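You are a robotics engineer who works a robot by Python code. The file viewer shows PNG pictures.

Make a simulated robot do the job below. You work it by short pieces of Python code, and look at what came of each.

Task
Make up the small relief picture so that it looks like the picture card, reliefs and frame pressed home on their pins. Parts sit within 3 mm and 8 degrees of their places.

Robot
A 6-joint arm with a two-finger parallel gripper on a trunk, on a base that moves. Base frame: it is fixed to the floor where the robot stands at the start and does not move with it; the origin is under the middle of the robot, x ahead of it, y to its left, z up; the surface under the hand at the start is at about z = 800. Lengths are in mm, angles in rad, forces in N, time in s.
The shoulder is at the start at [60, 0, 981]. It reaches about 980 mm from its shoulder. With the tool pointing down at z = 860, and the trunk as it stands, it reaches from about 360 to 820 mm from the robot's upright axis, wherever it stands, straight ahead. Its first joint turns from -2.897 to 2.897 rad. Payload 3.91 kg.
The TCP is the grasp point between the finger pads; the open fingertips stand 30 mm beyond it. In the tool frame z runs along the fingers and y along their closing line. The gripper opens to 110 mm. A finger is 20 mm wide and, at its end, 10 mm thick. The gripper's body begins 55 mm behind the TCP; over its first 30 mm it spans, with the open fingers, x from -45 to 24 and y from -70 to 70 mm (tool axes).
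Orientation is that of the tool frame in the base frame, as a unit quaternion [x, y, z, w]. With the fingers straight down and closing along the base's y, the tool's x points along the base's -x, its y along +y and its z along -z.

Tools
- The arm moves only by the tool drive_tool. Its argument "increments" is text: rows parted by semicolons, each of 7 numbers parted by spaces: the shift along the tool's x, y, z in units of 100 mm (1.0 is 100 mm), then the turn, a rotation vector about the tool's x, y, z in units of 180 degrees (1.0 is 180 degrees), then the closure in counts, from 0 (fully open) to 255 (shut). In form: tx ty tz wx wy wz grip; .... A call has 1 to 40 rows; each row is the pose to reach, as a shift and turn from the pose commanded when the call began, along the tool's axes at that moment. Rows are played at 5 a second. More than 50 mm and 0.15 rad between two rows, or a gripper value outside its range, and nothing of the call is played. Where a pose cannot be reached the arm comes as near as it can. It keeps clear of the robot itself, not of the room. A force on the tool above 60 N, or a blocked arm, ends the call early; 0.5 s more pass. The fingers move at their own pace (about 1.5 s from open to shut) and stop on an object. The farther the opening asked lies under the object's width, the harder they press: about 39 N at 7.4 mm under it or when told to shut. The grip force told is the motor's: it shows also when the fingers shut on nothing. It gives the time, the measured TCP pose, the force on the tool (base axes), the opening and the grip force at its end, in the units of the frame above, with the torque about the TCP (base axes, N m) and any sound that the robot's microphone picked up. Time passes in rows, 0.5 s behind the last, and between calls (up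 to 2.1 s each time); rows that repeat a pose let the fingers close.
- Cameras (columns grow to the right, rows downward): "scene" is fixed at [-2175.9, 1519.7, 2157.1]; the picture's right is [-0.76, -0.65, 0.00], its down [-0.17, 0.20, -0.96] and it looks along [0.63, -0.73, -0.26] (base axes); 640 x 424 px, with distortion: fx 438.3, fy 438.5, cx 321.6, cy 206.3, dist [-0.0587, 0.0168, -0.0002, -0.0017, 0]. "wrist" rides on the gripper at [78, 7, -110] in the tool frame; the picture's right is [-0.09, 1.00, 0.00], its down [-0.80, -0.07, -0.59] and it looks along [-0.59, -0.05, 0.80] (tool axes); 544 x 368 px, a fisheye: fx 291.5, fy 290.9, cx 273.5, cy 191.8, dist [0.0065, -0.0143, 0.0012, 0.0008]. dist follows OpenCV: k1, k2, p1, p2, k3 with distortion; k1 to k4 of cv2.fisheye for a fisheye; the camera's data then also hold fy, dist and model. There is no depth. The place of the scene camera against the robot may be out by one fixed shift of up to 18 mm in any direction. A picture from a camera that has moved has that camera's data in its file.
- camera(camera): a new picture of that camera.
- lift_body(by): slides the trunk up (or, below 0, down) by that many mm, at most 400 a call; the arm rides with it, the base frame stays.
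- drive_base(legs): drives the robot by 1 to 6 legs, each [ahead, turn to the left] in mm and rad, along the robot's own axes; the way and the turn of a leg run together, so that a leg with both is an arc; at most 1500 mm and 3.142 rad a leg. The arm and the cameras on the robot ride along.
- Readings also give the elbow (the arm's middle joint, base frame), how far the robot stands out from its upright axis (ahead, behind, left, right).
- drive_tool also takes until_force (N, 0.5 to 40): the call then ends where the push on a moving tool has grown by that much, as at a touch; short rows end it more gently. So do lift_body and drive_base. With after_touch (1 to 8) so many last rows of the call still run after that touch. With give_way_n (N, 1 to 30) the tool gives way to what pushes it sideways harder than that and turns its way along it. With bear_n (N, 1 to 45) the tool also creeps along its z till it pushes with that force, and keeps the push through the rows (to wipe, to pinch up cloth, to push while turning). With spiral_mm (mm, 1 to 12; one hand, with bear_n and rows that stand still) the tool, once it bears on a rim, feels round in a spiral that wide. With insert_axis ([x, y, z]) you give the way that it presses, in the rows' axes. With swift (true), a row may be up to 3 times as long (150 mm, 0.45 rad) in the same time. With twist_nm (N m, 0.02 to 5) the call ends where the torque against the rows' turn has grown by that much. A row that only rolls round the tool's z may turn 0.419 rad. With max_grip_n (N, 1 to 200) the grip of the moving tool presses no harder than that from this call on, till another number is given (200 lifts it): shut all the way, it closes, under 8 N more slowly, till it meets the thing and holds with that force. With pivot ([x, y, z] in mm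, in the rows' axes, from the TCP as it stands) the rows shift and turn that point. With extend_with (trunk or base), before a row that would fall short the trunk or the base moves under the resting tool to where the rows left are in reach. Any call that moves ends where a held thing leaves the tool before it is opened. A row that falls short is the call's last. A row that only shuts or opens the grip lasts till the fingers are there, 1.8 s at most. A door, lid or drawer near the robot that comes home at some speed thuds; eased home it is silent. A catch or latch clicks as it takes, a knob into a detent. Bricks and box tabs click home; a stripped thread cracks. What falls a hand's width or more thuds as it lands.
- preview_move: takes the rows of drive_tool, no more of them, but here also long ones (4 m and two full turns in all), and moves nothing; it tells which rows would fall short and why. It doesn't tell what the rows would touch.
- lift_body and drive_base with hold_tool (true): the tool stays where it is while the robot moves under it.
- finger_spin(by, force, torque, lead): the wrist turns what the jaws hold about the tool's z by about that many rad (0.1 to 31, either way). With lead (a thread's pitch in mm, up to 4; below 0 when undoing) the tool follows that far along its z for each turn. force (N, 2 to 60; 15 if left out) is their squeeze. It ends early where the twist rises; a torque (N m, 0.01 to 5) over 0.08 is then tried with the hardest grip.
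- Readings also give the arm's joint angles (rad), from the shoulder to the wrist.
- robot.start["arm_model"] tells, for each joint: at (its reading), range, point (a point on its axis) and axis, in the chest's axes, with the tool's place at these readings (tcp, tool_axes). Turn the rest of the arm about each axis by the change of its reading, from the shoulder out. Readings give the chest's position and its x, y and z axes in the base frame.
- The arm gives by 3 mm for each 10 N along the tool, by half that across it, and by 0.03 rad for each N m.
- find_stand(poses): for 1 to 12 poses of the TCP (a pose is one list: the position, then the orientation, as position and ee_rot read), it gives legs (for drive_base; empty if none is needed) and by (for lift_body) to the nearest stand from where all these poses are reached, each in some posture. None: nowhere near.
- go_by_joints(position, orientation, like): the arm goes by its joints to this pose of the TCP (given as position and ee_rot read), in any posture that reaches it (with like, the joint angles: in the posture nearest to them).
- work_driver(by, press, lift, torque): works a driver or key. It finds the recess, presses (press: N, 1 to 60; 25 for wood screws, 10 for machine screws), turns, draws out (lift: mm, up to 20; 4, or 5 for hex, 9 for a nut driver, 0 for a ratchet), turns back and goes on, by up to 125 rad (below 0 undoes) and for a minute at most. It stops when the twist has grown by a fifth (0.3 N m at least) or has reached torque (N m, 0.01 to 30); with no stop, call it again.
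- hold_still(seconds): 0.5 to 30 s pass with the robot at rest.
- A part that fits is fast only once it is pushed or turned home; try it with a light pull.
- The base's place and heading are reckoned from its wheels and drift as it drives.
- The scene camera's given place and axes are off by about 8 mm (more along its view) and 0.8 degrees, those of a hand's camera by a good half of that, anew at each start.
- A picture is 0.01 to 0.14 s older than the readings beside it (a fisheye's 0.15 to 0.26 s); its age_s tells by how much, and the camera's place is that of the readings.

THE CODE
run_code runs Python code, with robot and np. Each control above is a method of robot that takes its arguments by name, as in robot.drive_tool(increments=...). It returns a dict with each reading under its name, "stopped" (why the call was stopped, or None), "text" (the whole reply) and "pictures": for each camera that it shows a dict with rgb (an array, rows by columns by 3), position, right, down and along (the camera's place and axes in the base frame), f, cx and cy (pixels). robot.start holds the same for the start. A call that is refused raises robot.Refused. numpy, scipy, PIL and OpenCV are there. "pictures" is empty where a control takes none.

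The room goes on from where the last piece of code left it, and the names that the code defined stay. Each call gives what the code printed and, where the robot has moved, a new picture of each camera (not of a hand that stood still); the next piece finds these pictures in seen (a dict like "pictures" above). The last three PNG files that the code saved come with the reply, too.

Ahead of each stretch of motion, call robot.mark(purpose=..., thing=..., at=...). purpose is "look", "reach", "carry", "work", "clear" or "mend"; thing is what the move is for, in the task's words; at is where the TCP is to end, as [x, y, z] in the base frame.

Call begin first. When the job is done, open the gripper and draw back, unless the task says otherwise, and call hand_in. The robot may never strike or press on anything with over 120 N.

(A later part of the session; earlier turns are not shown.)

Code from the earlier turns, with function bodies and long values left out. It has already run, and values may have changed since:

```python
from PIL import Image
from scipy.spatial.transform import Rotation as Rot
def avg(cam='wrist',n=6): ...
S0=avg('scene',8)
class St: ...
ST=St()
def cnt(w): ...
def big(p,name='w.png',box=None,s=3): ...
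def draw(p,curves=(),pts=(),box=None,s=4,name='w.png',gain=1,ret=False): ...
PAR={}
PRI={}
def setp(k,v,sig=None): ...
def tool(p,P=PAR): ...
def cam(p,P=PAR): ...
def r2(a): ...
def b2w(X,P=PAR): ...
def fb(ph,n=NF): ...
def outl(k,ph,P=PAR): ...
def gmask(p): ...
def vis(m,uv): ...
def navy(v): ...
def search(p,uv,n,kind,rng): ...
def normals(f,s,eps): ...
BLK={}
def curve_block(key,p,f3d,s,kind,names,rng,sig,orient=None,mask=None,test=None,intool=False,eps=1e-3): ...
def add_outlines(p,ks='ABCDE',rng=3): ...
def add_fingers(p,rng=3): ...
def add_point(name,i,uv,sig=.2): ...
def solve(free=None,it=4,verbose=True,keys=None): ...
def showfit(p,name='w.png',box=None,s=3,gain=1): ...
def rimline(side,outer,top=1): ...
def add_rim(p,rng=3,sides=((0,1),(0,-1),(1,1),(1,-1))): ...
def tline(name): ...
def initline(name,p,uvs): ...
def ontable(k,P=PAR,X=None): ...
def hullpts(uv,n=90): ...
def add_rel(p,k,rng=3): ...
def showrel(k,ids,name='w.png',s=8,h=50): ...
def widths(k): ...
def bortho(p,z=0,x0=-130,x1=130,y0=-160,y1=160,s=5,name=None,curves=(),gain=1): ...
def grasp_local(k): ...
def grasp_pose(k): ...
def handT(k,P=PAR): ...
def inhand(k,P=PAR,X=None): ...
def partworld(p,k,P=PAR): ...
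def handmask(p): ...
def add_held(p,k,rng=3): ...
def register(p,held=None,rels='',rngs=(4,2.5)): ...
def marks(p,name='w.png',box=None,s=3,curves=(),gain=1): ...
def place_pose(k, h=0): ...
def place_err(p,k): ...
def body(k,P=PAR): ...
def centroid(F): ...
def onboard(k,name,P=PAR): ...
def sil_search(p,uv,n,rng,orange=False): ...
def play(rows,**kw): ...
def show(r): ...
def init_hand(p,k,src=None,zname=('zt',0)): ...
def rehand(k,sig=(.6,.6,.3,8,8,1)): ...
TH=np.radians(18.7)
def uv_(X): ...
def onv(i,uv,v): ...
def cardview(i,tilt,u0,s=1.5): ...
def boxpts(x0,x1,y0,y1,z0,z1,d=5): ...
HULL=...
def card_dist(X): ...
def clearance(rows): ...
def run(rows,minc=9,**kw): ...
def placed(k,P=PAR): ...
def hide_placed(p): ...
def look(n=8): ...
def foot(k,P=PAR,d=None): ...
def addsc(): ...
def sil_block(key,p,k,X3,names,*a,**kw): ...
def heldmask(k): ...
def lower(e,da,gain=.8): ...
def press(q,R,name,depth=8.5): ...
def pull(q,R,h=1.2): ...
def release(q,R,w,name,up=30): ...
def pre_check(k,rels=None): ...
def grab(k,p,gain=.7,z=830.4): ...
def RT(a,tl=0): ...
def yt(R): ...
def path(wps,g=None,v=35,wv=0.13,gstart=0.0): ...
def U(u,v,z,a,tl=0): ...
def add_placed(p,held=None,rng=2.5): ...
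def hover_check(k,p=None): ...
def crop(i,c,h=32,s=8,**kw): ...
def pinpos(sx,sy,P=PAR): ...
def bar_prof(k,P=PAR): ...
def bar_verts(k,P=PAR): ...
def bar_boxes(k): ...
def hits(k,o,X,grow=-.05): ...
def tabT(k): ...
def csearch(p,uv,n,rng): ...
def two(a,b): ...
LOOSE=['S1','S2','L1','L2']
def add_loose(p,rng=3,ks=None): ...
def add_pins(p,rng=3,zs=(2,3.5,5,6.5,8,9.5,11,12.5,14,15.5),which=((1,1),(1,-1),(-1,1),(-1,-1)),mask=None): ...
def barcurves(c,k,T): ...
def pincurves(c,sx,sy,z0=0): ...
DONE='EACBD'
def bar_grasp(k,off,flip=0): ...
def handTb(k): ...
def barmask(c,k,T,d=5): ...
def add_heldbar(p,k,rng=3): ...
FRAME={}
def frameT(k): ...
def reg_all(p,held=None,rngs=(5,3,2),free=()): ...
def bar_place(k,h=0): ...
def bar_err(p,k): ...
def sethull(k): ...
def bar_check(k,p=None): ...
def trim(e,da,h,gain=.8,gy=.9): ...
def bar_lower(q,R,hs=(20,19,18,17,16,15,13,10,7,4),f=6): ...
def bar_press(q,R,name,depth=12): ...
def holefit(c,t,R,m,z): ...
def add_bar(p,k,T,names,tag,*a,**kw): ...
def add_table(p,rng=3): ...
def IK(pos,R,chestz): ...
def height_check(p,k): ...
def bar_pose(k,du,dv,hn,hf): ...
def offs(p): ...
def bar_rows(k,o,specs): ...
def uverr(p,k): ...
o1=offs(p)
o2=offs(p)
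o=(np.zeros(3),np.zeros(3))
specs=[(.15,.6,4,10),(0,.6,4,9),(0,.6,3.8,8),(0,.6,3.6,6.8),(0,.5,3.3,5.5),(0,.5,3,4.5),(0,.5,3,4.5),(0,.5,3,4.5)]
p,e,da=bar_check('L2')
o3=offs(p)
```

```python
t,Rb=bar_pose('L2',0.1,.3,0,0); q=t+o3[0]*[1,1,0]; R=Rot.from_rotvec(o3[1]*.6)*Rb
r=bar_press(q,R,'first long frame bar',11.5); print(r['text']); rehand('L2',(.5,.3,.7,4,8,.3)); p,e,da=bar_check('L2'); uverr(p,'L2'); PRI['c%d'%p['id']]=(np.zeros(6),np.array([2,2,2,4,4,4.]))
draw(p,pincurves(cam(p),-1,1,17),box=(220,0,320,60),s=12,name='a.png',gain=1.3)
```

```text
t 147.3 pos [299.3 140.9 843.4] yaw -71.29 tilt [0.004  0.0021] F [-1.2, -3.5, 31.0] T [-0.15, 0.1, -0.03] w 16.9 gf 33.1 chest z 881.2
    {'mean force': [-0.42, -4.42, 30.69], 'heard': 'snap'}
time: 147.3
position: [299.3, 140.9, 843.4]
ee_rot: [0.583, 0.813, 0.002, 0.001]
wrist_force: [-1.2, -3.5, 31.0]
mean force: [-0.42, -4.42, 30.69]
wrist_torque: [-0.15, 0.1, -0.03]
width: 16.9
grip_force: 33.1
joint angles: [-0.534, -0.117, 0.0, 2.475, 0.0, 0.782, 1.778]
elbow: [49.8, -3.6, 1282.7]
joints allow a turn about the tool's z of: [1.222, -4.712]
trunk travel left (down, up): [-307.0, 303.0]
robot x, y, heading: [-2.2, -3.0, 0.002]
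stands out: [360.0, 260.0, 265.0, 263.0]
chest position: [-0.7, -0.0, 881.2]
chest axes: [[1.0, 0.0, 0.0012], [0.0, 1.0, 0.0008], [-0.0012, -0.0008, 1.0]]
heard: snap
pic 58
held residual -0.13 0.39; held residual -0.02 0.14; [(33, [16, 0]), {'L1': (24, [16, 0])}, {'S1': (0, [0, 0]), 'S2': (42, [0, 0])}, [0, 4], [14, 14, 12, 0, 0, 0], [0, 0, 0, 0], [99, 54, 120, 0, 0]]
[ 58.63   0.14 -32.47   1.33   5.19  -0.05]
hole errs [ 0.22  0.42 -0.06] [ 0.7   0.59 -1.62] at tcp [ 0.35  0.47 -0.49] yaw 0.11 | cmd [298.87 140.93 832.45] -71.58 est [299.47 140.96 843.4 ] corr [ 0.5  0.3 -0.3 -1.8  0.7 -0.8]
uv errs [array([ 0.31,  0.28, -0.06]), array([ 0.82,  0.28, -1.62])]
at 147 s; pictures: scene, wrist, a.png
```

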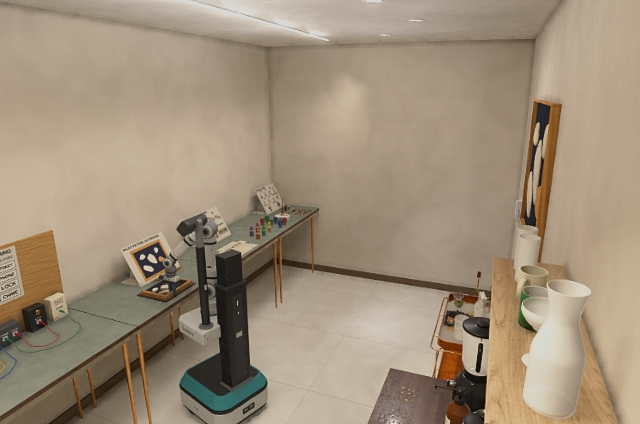

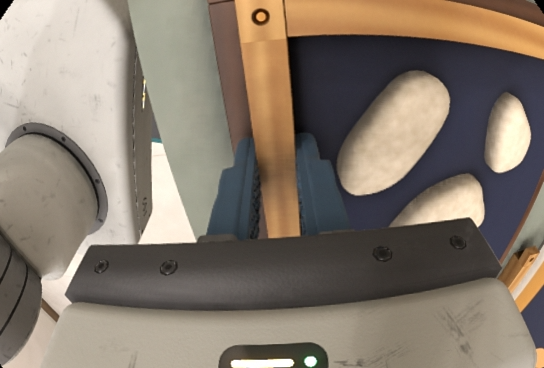

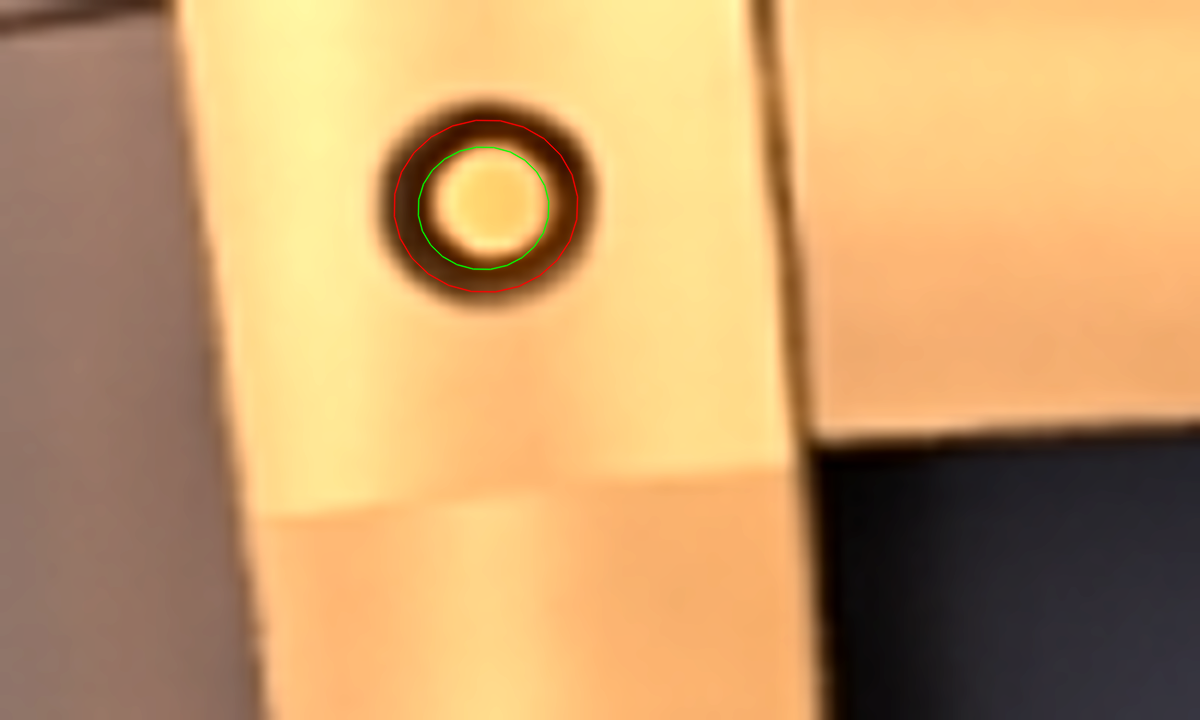

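```python
q1=np.array([q[0],q[1]-.2,843.4]); fz=pull(q1,R,1.4); assert fz<-1.8
release(q1+[0,0,-.3],R,26,'first long frame bar'); HULL.pop('held')
HULL['fing']=boxpts(-10,10,-35,35,-55,8)
g,a=bar_grasp('L1',-59); print(g,a,uv_([*g,0]))
robot.mark(purpose='reach',thing='second long frame bar',at=[float(g[0]),float(g[1]),835])
ug=uv_([*g,0])
rows=path([(q1[0]+1,q1[1],876,a),U(450,-55,900,a),U(ug[0]-12,ug[1]+8,882,a),(g[0]-.5,g[1]+.3,864,a)],g=cnt(29),gstart=.4,v=38); rows.append(rows[-1]); run(rows)
p=look(); reg_all(p,free=['tL1']); t,Rr=tool(p); print(t,yt(Rr),ST.p,bar_grasp('L1',-59)); marks(p)
```

```text
t 148.6 pos [299.2 140.6 844.4] yaw -71.04 tilt [-0.0005  0.0028] F [0.9, 1.0, -5.9] T [0.01, -0.03, 0.08] w 17.0 gf 33.2 chest z 881.5
    {'mean force': [1.19, -0.06, -5.48]}
t 149.5 pos [299.3 140.7 844.3] yaw -71.20 tilt [0.0007 0.0044] F [-0.4, 0.6, 0.5] T [0.0, 0.0, -0.01] w 26.2 gf 0.0 chest z 881.6
[608.73361278  27.67977231] -71.53808077290103 [ 585.47322901 -168.94933924    0.        ]
13 rows {'body': 31.6, 'upper': 46.5, 'cam': 72.3, 'wrist': 84.5, 'fing': 30.5}
t 152.6 pos [609.2  29.3 861.2] yaw -71.04 tilt [-0.0102  0.0098] F [0.7, -0.4, -0.7] T [0.0, 0.0, -0.03] w 29.0 gf 0.1 chest z 881.5
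pic 59
[None, {'L1': (61, [16, 0])}, {'S1': (117, [0, 15]), 'S2': (0, [0, 0]), 'L2': (0, [0, 0])}, [0, 10], [0, 0, 0, 0, 8, 0], [0, 0, 0, 0], [0, 13, 0, 120, 71]]
[608.57009625  29.3497492  860.97684235] (np.float64(-71.19165244936654), np.float64(-0.7667059920077337)) [608.23361278  27.97977231 864.        ] (array([608.76227501,  27.61077574]), np.float64(-71.58318764361401))
at 153 s; pictures: scene, wrist, w.png
```

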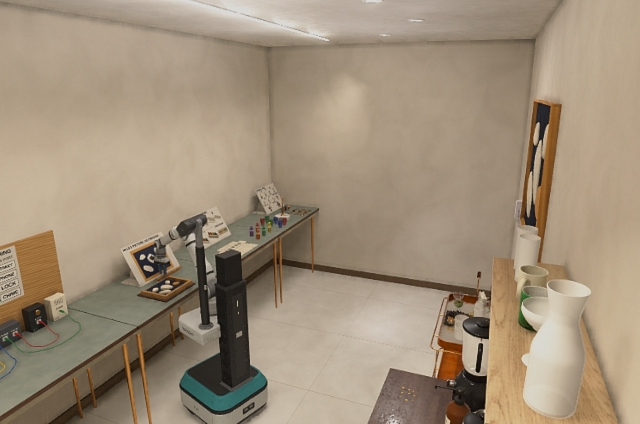

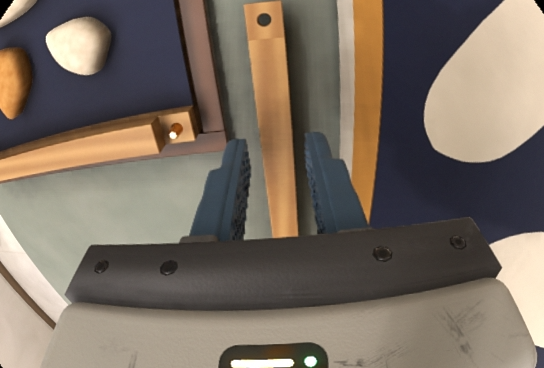

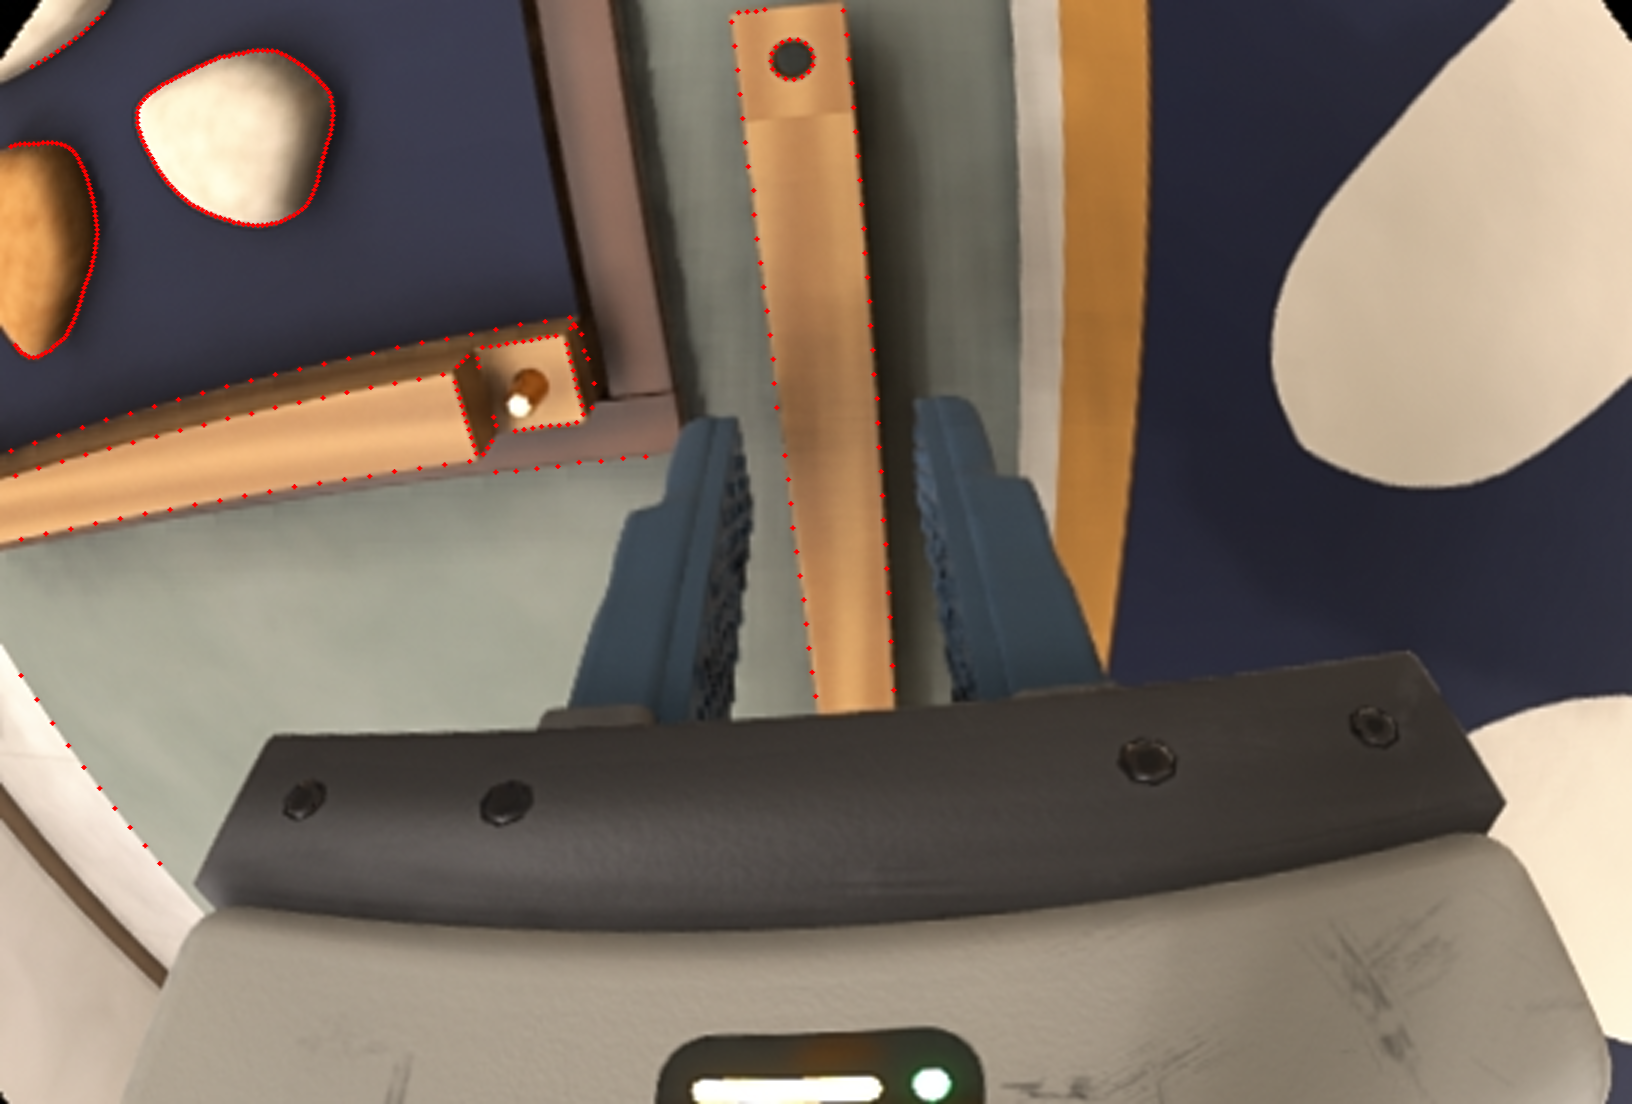

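```python
ST.R=Rot.from_rotvec([.0065,.0085,.0055])*ST.R; ST.p=tool(p)[0].copy()
g,a=bar_grasp('L1',-59)
rows=path([(*g,848,a),(*g,833.5,a)],v=11); rows.append((rows[-1][0],rows[-1][1],255)); run(rows,max_grip_n=34)
assert 16<ST.last['width']<19
p=look(); LOOSE.remove('L1'); init_hand(p,'L1'); reg_all(p,'L1'); solve(['c%d'%p['id'],'hL1']); print(tool(p)[0],offs(p))
# the short bars may have shifted on their pins: refit them from the newest pictures only
for key in [k for k in BLK if k[1] in('fS1','fS2') and k[0]<58]: BLK.pop(key)
solve(verbose=['board','he','pins','bar','fS1','fS2','hL1'],it=2)
FRAME['L1']=((1,1),(1,-1)); setp('fL1',[0,0,0],[.3,.3,3]); sethull('L1')
t,R=bar_pose('L1',.4,0,15,17.5); a,tl=yt(R); print(t,a,tl)
robot.mark(purpose='carry',thing='second long frame bar',at=[float(t[0]),float(t[1]),float(t[2]-15.5)])
ut=uv_(t); ug=uv_([*g,0])
rows=path([U(ug[0]-1,ug[1]+6,870,a,.2),U(ut[0]+22,-60,888,a,tl),U(ut[0]+1,ut[1]-12,885,a,tl),(t[0],t[1],873,a,tl),(*t,a,tl)],v=30); rows.append(rows[-1]); run(rows)
rehand('L1',(.5,.3,.3,4,15,.3))
p,e,da=bar_check('L1'); uverr(p,'L1'); o1=offs(p); print(o1); marks(p)
draw(p,pincurves(cam(p),1,1,17),box=(200,0,300,60),s=12,name='a.png',gain=1.3)
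```

```text
5 rows {'body': 16.0, 'upper': 30.9, 'cam': 56.7, 'wrist': 68.9, 'fing': 14.9}
t 154.5 pos [609.9  27.9 833.5] yaw -71.77 tilt [ 0.0032 -0.0023] F [-0.8, 0.1, 0.9] T [-0.04, -0.05, 0.03] w 17.1 gf 33.2 chest z 881.6
pic 60
[(33, [16, 0]), None, {'S1': (117, [0, 13]), 'S2': (0, [0, 0]), 'L2': (0, [0, 0])}, [0, 8], [0, 0, 0, 0, 7, 0], [0, 0, 0, 0], [0, 0, 0, 120, 0]]
median |r| 0.190 n 304 step 0.000
  c60 [ 0.27 -0.27  0.09 -1.26 -0.67 -1.51] +- [0.08 0.13 0.18 1.25 1.17 0.97]
  hL1 [ 59.31  -0.18 -34.06  -1.62   2.82  -0.11] +- [0.1  0.21 0.25 4.14 3.3  0.1 ]
[609.97966592  27.85589509 833.50054334] (array([-1.21739091, -0.24511935, -0.00054334]), array([0.00229652, 0.00252146, 0.00257929]))
median |r| 0.125 n 22530 step 0.844
  bar [17.88 21.56 10.28  8.88  9.46  3.38  0.1 ] +- [0.03 0.06 0.08 0.06 0.06 0.06 0.05]
  board [414.42 117.23 811.64 322.53] +- [0.11 0.1  0.29 0.58]
  fS1 [0.11 0.41 4.44] +- [0.14 0.12 1.14]
  fS2 [-0.   -0.13 -0.47] +- [0.3  0.12 1.51]
  hL1 [ 59.43  -0.18 -34.23  -0.69   2.69  -0.14] +- [0.14 0.22 0.38 4.15 3.38 0.1 ]
  he [-3.84 -1.78  4.09 -3.45 -0.49 10.19] +- [0.1  0.06 0.28 0.28 0.35 0.45]
  pins [101.41 129.33  -0.18   0.22   0.54] +- [0.06 0.06 0.07 0.07 0.53]
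[491.75953959 206.39034608 861.38090432] -71.34850478309174 0.7080181940754099
12 rows {'body': 22.2, 'upper': 37.2, 'cam': 62.9, 'wrist': 75.1, 'fing': 21.1, 'held': 30.3}
t 157.1 pos [493.  208.2 861.4] yaw -71.04 tilt [ 0.0065 -0.0046] F [0.5, -0.5, -1.6] T [0.01, 0.03, -0.02] w 17.1 gf 33.7 chest z 881.6
pic 61
held residual -0.03 0.20; held residual -0.02 0.12; [(33, [16, 0]), None, {'S1': (0, [0, 0]), 'S2': (59, [0, 0]), 'L2': (43, [0, 0])}, [0, 0], [0, 0, 0, 21, 0, 0], [0, 0, 0, 0], [120, 53, 113, 0, 0]]
[ 59.32  -0.23 -34.18  -0.46   6.84  -0.18]
hole errs [ 1.82  0.72 16.1 ] [ 2.27  0.87 16.17] at tcp [ 1.94  0.76 16.12] yaw 0.10 | cmd [491.76 206.39 861.38] -71.35 est [493.3  206.79 861.53] corr [ 0.8 -1.   0.9 -2.   1.3 -1. ]
uv errs [array([ 1.93,  0.1 , 16.1 ]), array([ 2.41,  0.1 , 16.17])]
(array([-1.54311211, -0.4014744 , -0.14881145]), array([-0.00616775,  0.00182357, -0.0025074 ]))
at 157 s; pictures: scene, wrist, w.png, a.png
```

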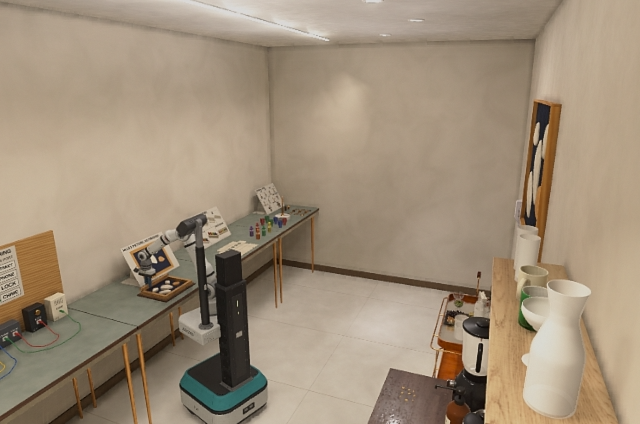

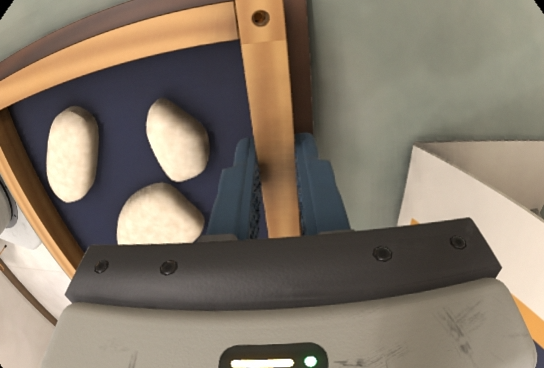

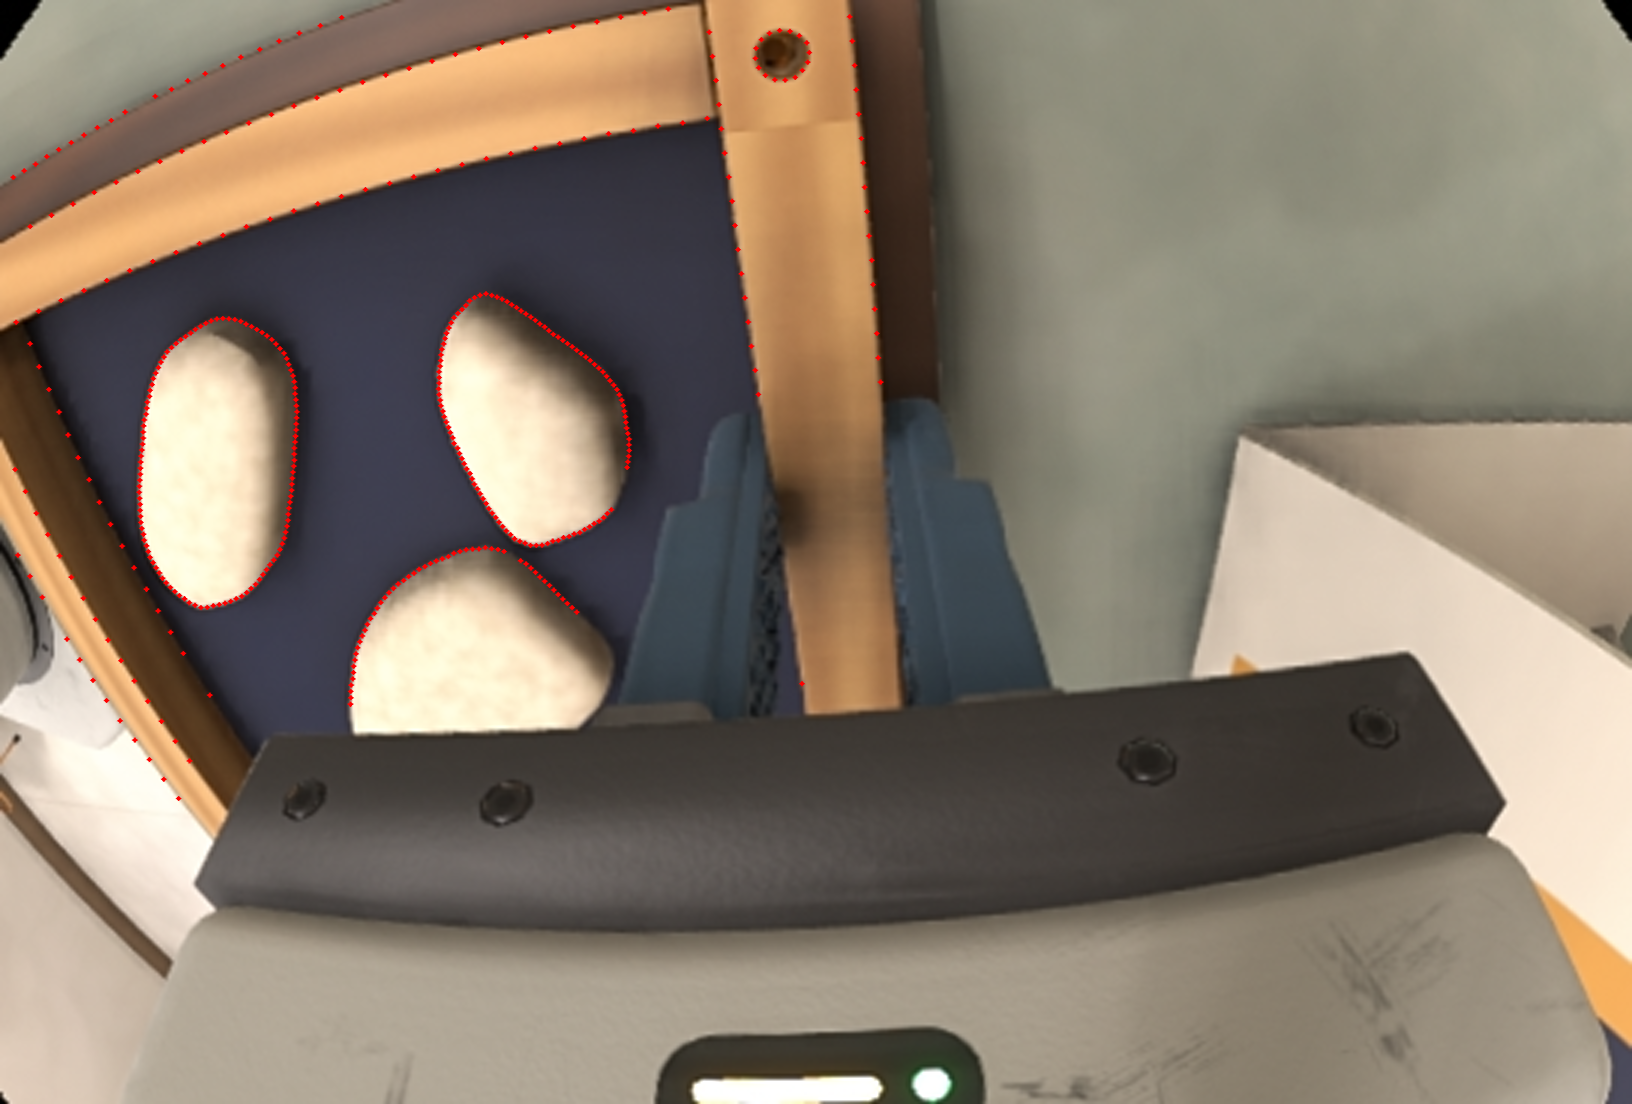

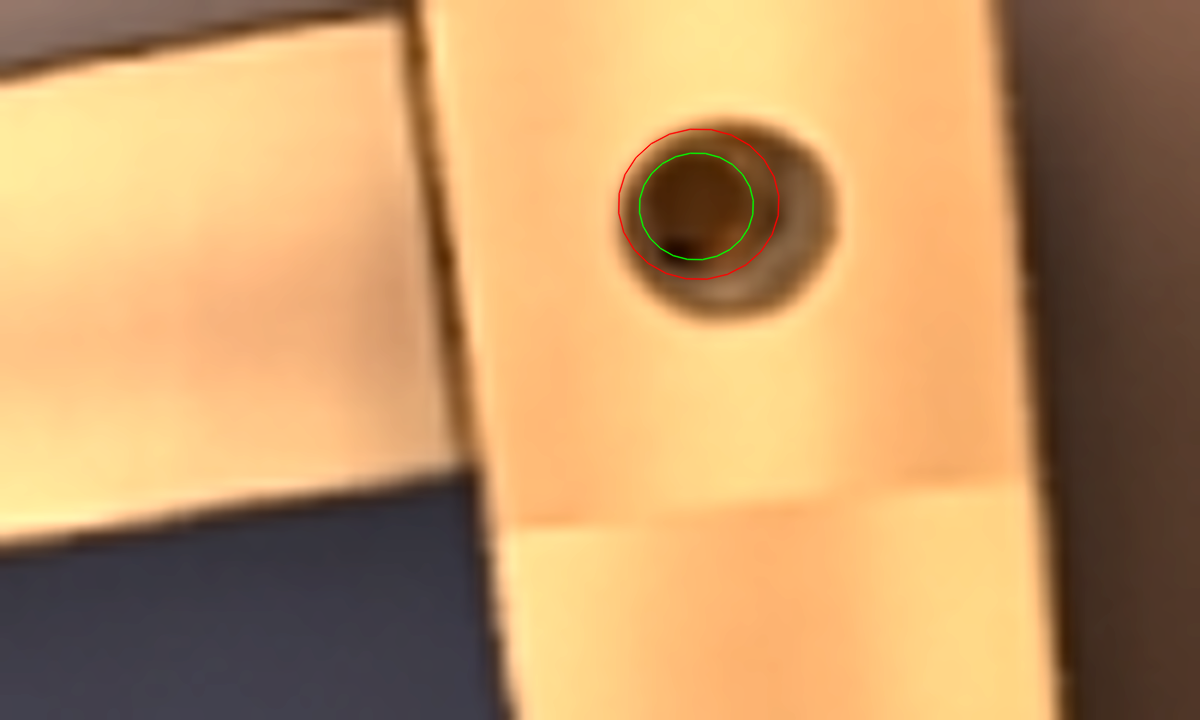

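```python
o=(o1[0]*.9,o1[1]*.8)
specs=[(.5,0,14,17.5),(.35,0,12.5,16.8),(.3,0,11,15.5),(.3,0,9.8,14.3),(.3,.1,8.6,13.1),(.2,.4,7.5,12.2),(.2,.6,6.5,11.7),(.2,.6,6.5,11.7),(.2,.6,6.5,11.7)]
r=play(bar_rows('L1',o,specs)); rehand('L1',(.5,.3,.3,4,10,.3))
p,e,da=bar_check('L1'); uverr(p,'L1'); o2=offs(p); print(o2)
draw(p,pincurves(cam(p),1,1,17),box=(200,0,300,60),s=12,name='a.png',gain=1.3)
```

```text
t 159.1 pos [490.7 207.4 853.3] yaw -71.45 tilt [ 0.0125 -0.0237] F [-1.1, -0.4, 0.0] T [0.07, 0.06, 0.07] w 17.1 gf 33.3 chest z 881.6
    {'mean force': [-1.08, 0.29, 0.08]}
pic 62
held residual -0.05 0.15; held residual -0.01 0.20; [(33, [16, 0]), None, {'S1': (0, [0, 0]), 'S2': (60, [0, 0]), 'L2': (42, [0, 0])}, [0, 0], [5, 0, 0, 19, 0, 0], [0, 0, 0, 0], [120, 46, 103, 0, 0]]
[ 59.27  -0.18 -34.15  -0.53   7.83  -0.16]
hole errs [0.53 0.28 6.35] [-0.99 -0.18 11.01] at tcp [0.12 0.16 7.61] yaw -0.35 | cmd [489.9  206.83 853.17] -71.42 est [491.4  206.78 852.93] corr [ 0.9 -0.7 -0.2 -0.4  4.2 -2.6]
uv errs [array([0.6 , 0.24, 6.35]), array([-0.99,  0.29, 11.01])]
(array([-1.4922929 ,  0.05394968,  0.24494487]), array([-0.00580919,  0.00065184,  0.00453295]))
at 159 s; pictures: scene, wrist, a.png
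```

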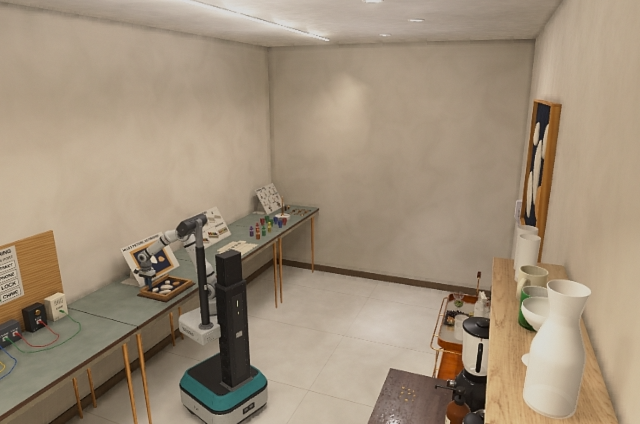

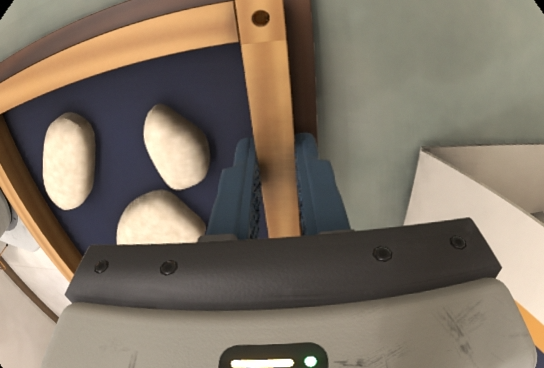

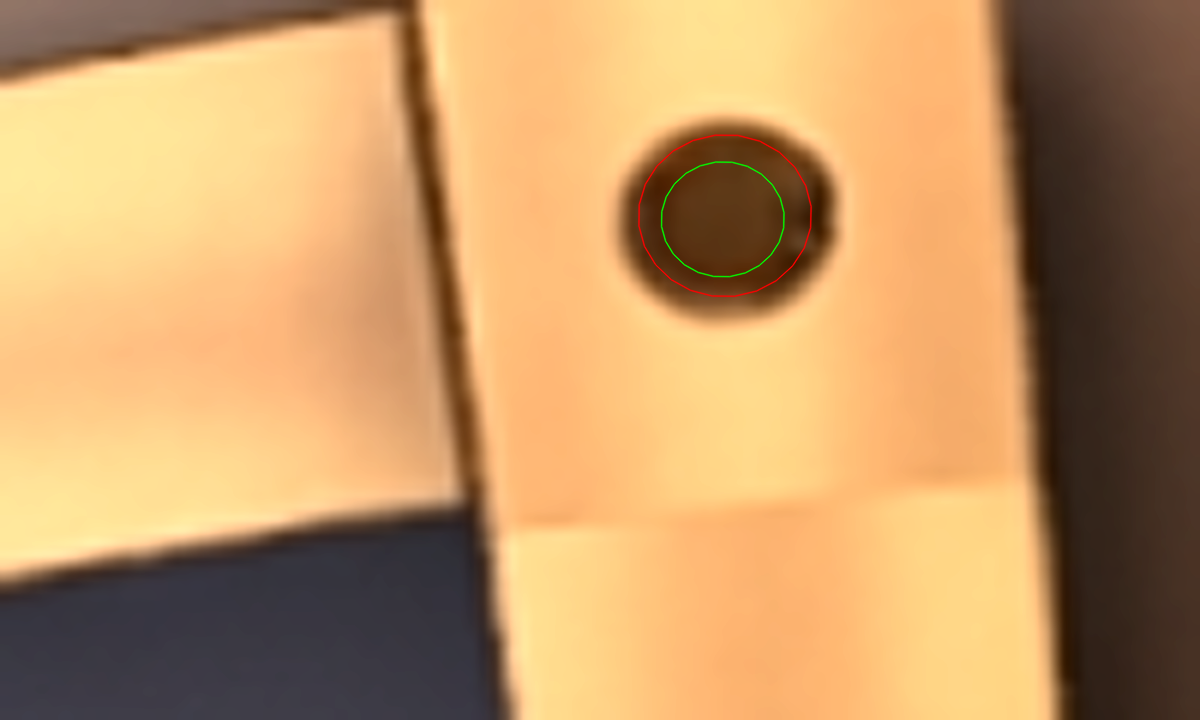

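```python
o=(o2[0],np.array([-.0058,.001,.002]))
specs=[(.3,.7,6,11.3),(.3,.7,5.5,10.3),(.3,.7,5,9.2),(.3,.6,4.6,8),(.3,.6,4.2,6.8),(.2,.5,3.7,5.5),(.2,.4,3.2,4.3),(.2,.4,3.2,4.3),(.2,.4,3.2,4.3)]
r=play(bar_rows('L1',o,specs)); rehand('L1',(.5,.3,.3,4,15,.3))
p,e,da=bar_check('L1'); uverr(p,'L1'); o3=offs(p); print(o3)
```

```text
t 161.0 pos [491.4 207.9 849.7] yaw -71.36 tilt [ 0.0027 -0.0168] F [-0.4, -0.1, -0.1] T [0.11, 0.01, 0.03] w 17.1 gf 33.4 chest z 881.6
    {'mean force': [0.26, -1.0, -0.19]}
pic 63
held residual -0.02 0.16; held residual 0.00 0.22; [(33, [16, 0]), None, {'S1': (0, [0, 0]), 'S2': (60, [0, 0]), 'L2': (42, [0, 0])}, [0, 0], [6, 0, 0, 17, 0, 0], [0, 0, 0, 0], [120, 45, 101, 0, 0]]
[ 59.25  -0.22 -34.12  -0.35   8.18  -0.18]
hole errs [0.05 0.32 3.26] [-0.62  0.1   5.  ] at tcp [-0.13  0.26  3.73] yaw -0.16 | cmd [489.98 206.64 849.07] -71.22 est [491.43 206.57 849.  ] corr [ 0.5 -0.6 -1.  -1.5  3.  -2.4]
uv errs [array([0.19, 0.34, 3.26]), array([-0.51,  0.35,  5.  ])]
(array([-1.44956597,  0.07020945,  0.06514195]), array([-0.00143229, -0.00303   ,  0.0044151 ]))
at 161 s; pictures: scene, wrist
```

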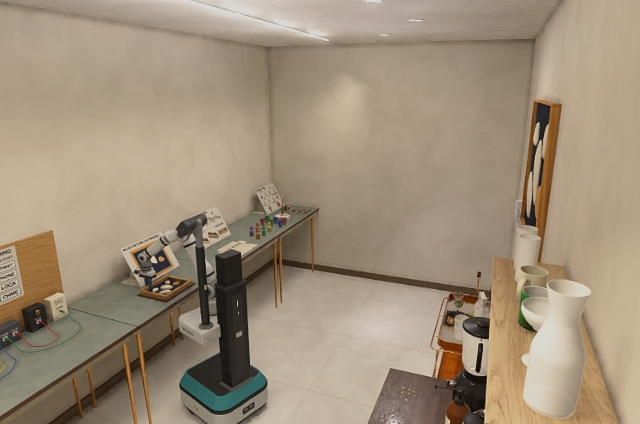

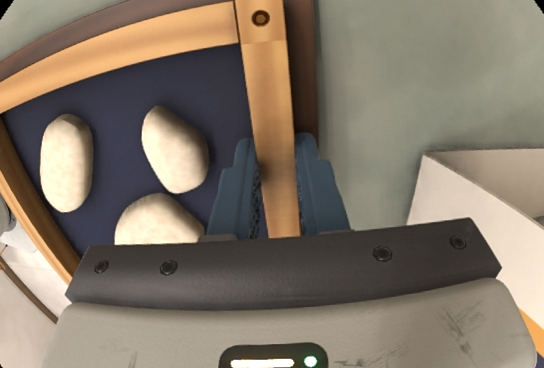

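```python
t,Rb=bar_pose('L1',0.15,.2,0,0); q=t+o3[0]*[1,1,0]; R=Rot.from_rotvec([-.003,-.001,.003])*Rb
r=bar_press(q,R,'second long frame bar',11.5); rehand('L1',(.5,.3,.7,4,8,.3)); p,e,da=bar_check('L1'); uverr(p,'L1'); PRI['c%d'%p['id']]=(np.zeros(6),np.array([2,2,2,4,4,4.]))
q1=np.array([q[0],q[1],tool(p)[0][2]])
if r.get('heard'): fz=pull(q1,R,1.4)
```

```text
t 163.1 pos [490.8 205.9 846.6] yaw -71.36 tilt [ 0.0081 -0.0058] F [-2.7, -1.4, 26.0] T [-0.06, 0.25, 0.06] w 17.0 gf 33.6 chest z 881.2
    {'mean force': [-1.18, -1.87, 25.16], 'heard': 'snap'}
pic 64
held residual 0.16 0.65; held residual 0.00 0.18; [(33, [16, 0]), None, {'S1': (0, [0, 0]), 'S2': (58, [0, 0]), 'L2': (40, [0, 0])}, [0, 0], [0, 0, 0, 19, 0, 0], [0, 0, 0, 0], [115, 41, 100, 0, 0]]
[ 59.29  -0.16 -34.    -0.55   9.18  -0.14]
hole errs [0.46 0.2  0.23] [-0.29 -0.05 -0.42] at tcp [0.26 0.14 0.06] yaw -0.18 | cmd [490.1  206.34 833.77] -71.14 est [491.55 206.1  845.15] corr [ 1.  -0.3 -1.3  0.1  1.5 -3.1]
uv errs [array([0.46, 0.02, 0.23]), array([-0.33,  0.03, -0.42])]
t 164.4 pos [490.9 205.9 846.8] yaw -71.36 tilt [ 0.0081 -0.0058] F [-1.4, -1.6, -5.1] T [0.17, 0.04, -0.02] w 16.9 gf 33.6 chest z 881.8
    {'mean force': [-0.5, -1.01, -5.11]}
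at 164 s; pictures: scene, wrist
```

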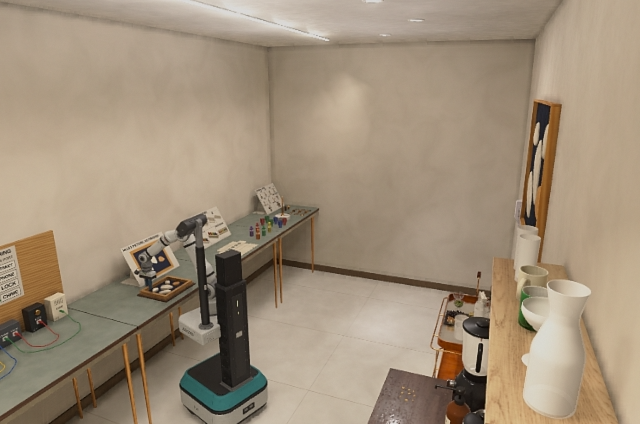

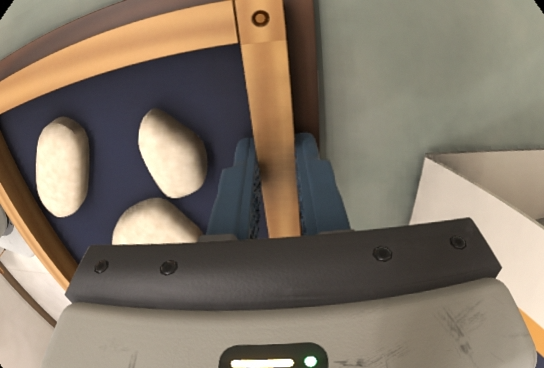

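```python
release(q1+[0,0,-.3],R,27,'second long frame bar'); HULL.pop('held')
end=U(425,62,1070,-71.4)
robot.mark(purpose='clear',thing='relief picture',at=[float(v) for v in end[:3]])
rows=path([(q1[0]-1,q1[1],882,-71.3),end],g=0,gstart=.25,v=38); rows+=[rows[-1]]*2; run(rows)
p=look(12)
for k in FRAME: PRI['f'+k]=(np.zeros(3),np.array([3,3,30.]))
for key in [k for k in BLK if k[1][0]=='f' and k[1][1:] in FRAME]: BLK.pop(key)
reg_all(p,free=['f'+k for k in FRAME])
print({k:np.round(PAR['f'+k],2) for k in FRAME})
solve(['p'+k for k in DONE],keys=[k for k in BLK if k[0]==p['id']])
for k in FRAME: height_check(p,k)
bortho(p,z=15,x0=-140,x1=140,y0=-170,y1=170,s=4,name='a.png'); big(p)
S1=avg('scene',8); Image.fromarray(np.hstack([S0['rgb'][225:315,105:205],S1['rgb'][225:315,105:205]])).resize((1600,720),Image.BICUBIC).save('s.png')
```

```text
t 165.3 pos [491.1 206.1 846.8] yaw -71.36 tilt [ 0.0081 -0.0058] F [0.3, -0.2, -1.0] T [0.01, 0.02, 0.02] w 27.1 gf 0.0 chest z 881.9
11 rows {'body': 77.5, 'upper': 92.5, 'cam': 133.6, 'wrist': 130.5, 'fing': 76.6}
t 167.6 pos [ 382.7  195.5 1071. ] yaw -71.29 tilt [0.004  0.0021] F [0.8, -0.3, 0.4] T [0.0, 0.05, -0.02] w 110.1 gf 0.0 chest z 881.8
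    {'mean force': [0.32, -0.37, 0.0]}
pic 65
[None, None, {'S1': (36, [0, 0]), 'S2': (21, [0, 0]), 'L2': (62, [16, 16]), 'L1': (67, [16, 16])}, [0, 11], [0, 0, 18, 0, 0, 0], [0, 0, 0, 0], [102, 109, 71, 55, 59]]
{'S1': array([-0.01,  0.7 ,  8.84]), 'S2': array([-0.  ,  0.12,  5.47]), 'L2': array([ 0.07, -0.33, -1.48]), 'L1': array([0.32, 0.62, 0.99])}
median |r| 0.113 n 396 step 0.008
  pE [ 0.06  0.23 -0.06] +- [0.14 0.17 0.4 ]
  pA [ 0.11  0.53 -0.12] +- [0.15 0.14 0.45]
  pC [ 0.19  0.51 -0.4 ] +- [0.15 0.2  0.7 ]
  pB [ 0.5   0.12 -0.38] +- [0.27 0.27 1.39]
  pD [-0.11 -0.19  0.51] +- [0.22 0.35 1.17]
median |r| 0.178 n 37 step 0.009
  zS1 [0.  0.8] +- [0.35 6.4 ]
median |r| 0.108 n 21 step 0.000
  zS2 [0.09 0.28] +- [ 1.94 17.82]
median |r| 0.209 n 89 step 0.110
  zL2 [ 0.38 -4.03] +- [0.28 2.41]
median |r| 0.110 n 99 step 0.005
  zL1 [ 0.1  -1.26] +- [0.26 2.22]
at 168 s; pictures: scene, wrist, a.png, w.png, s.png
```

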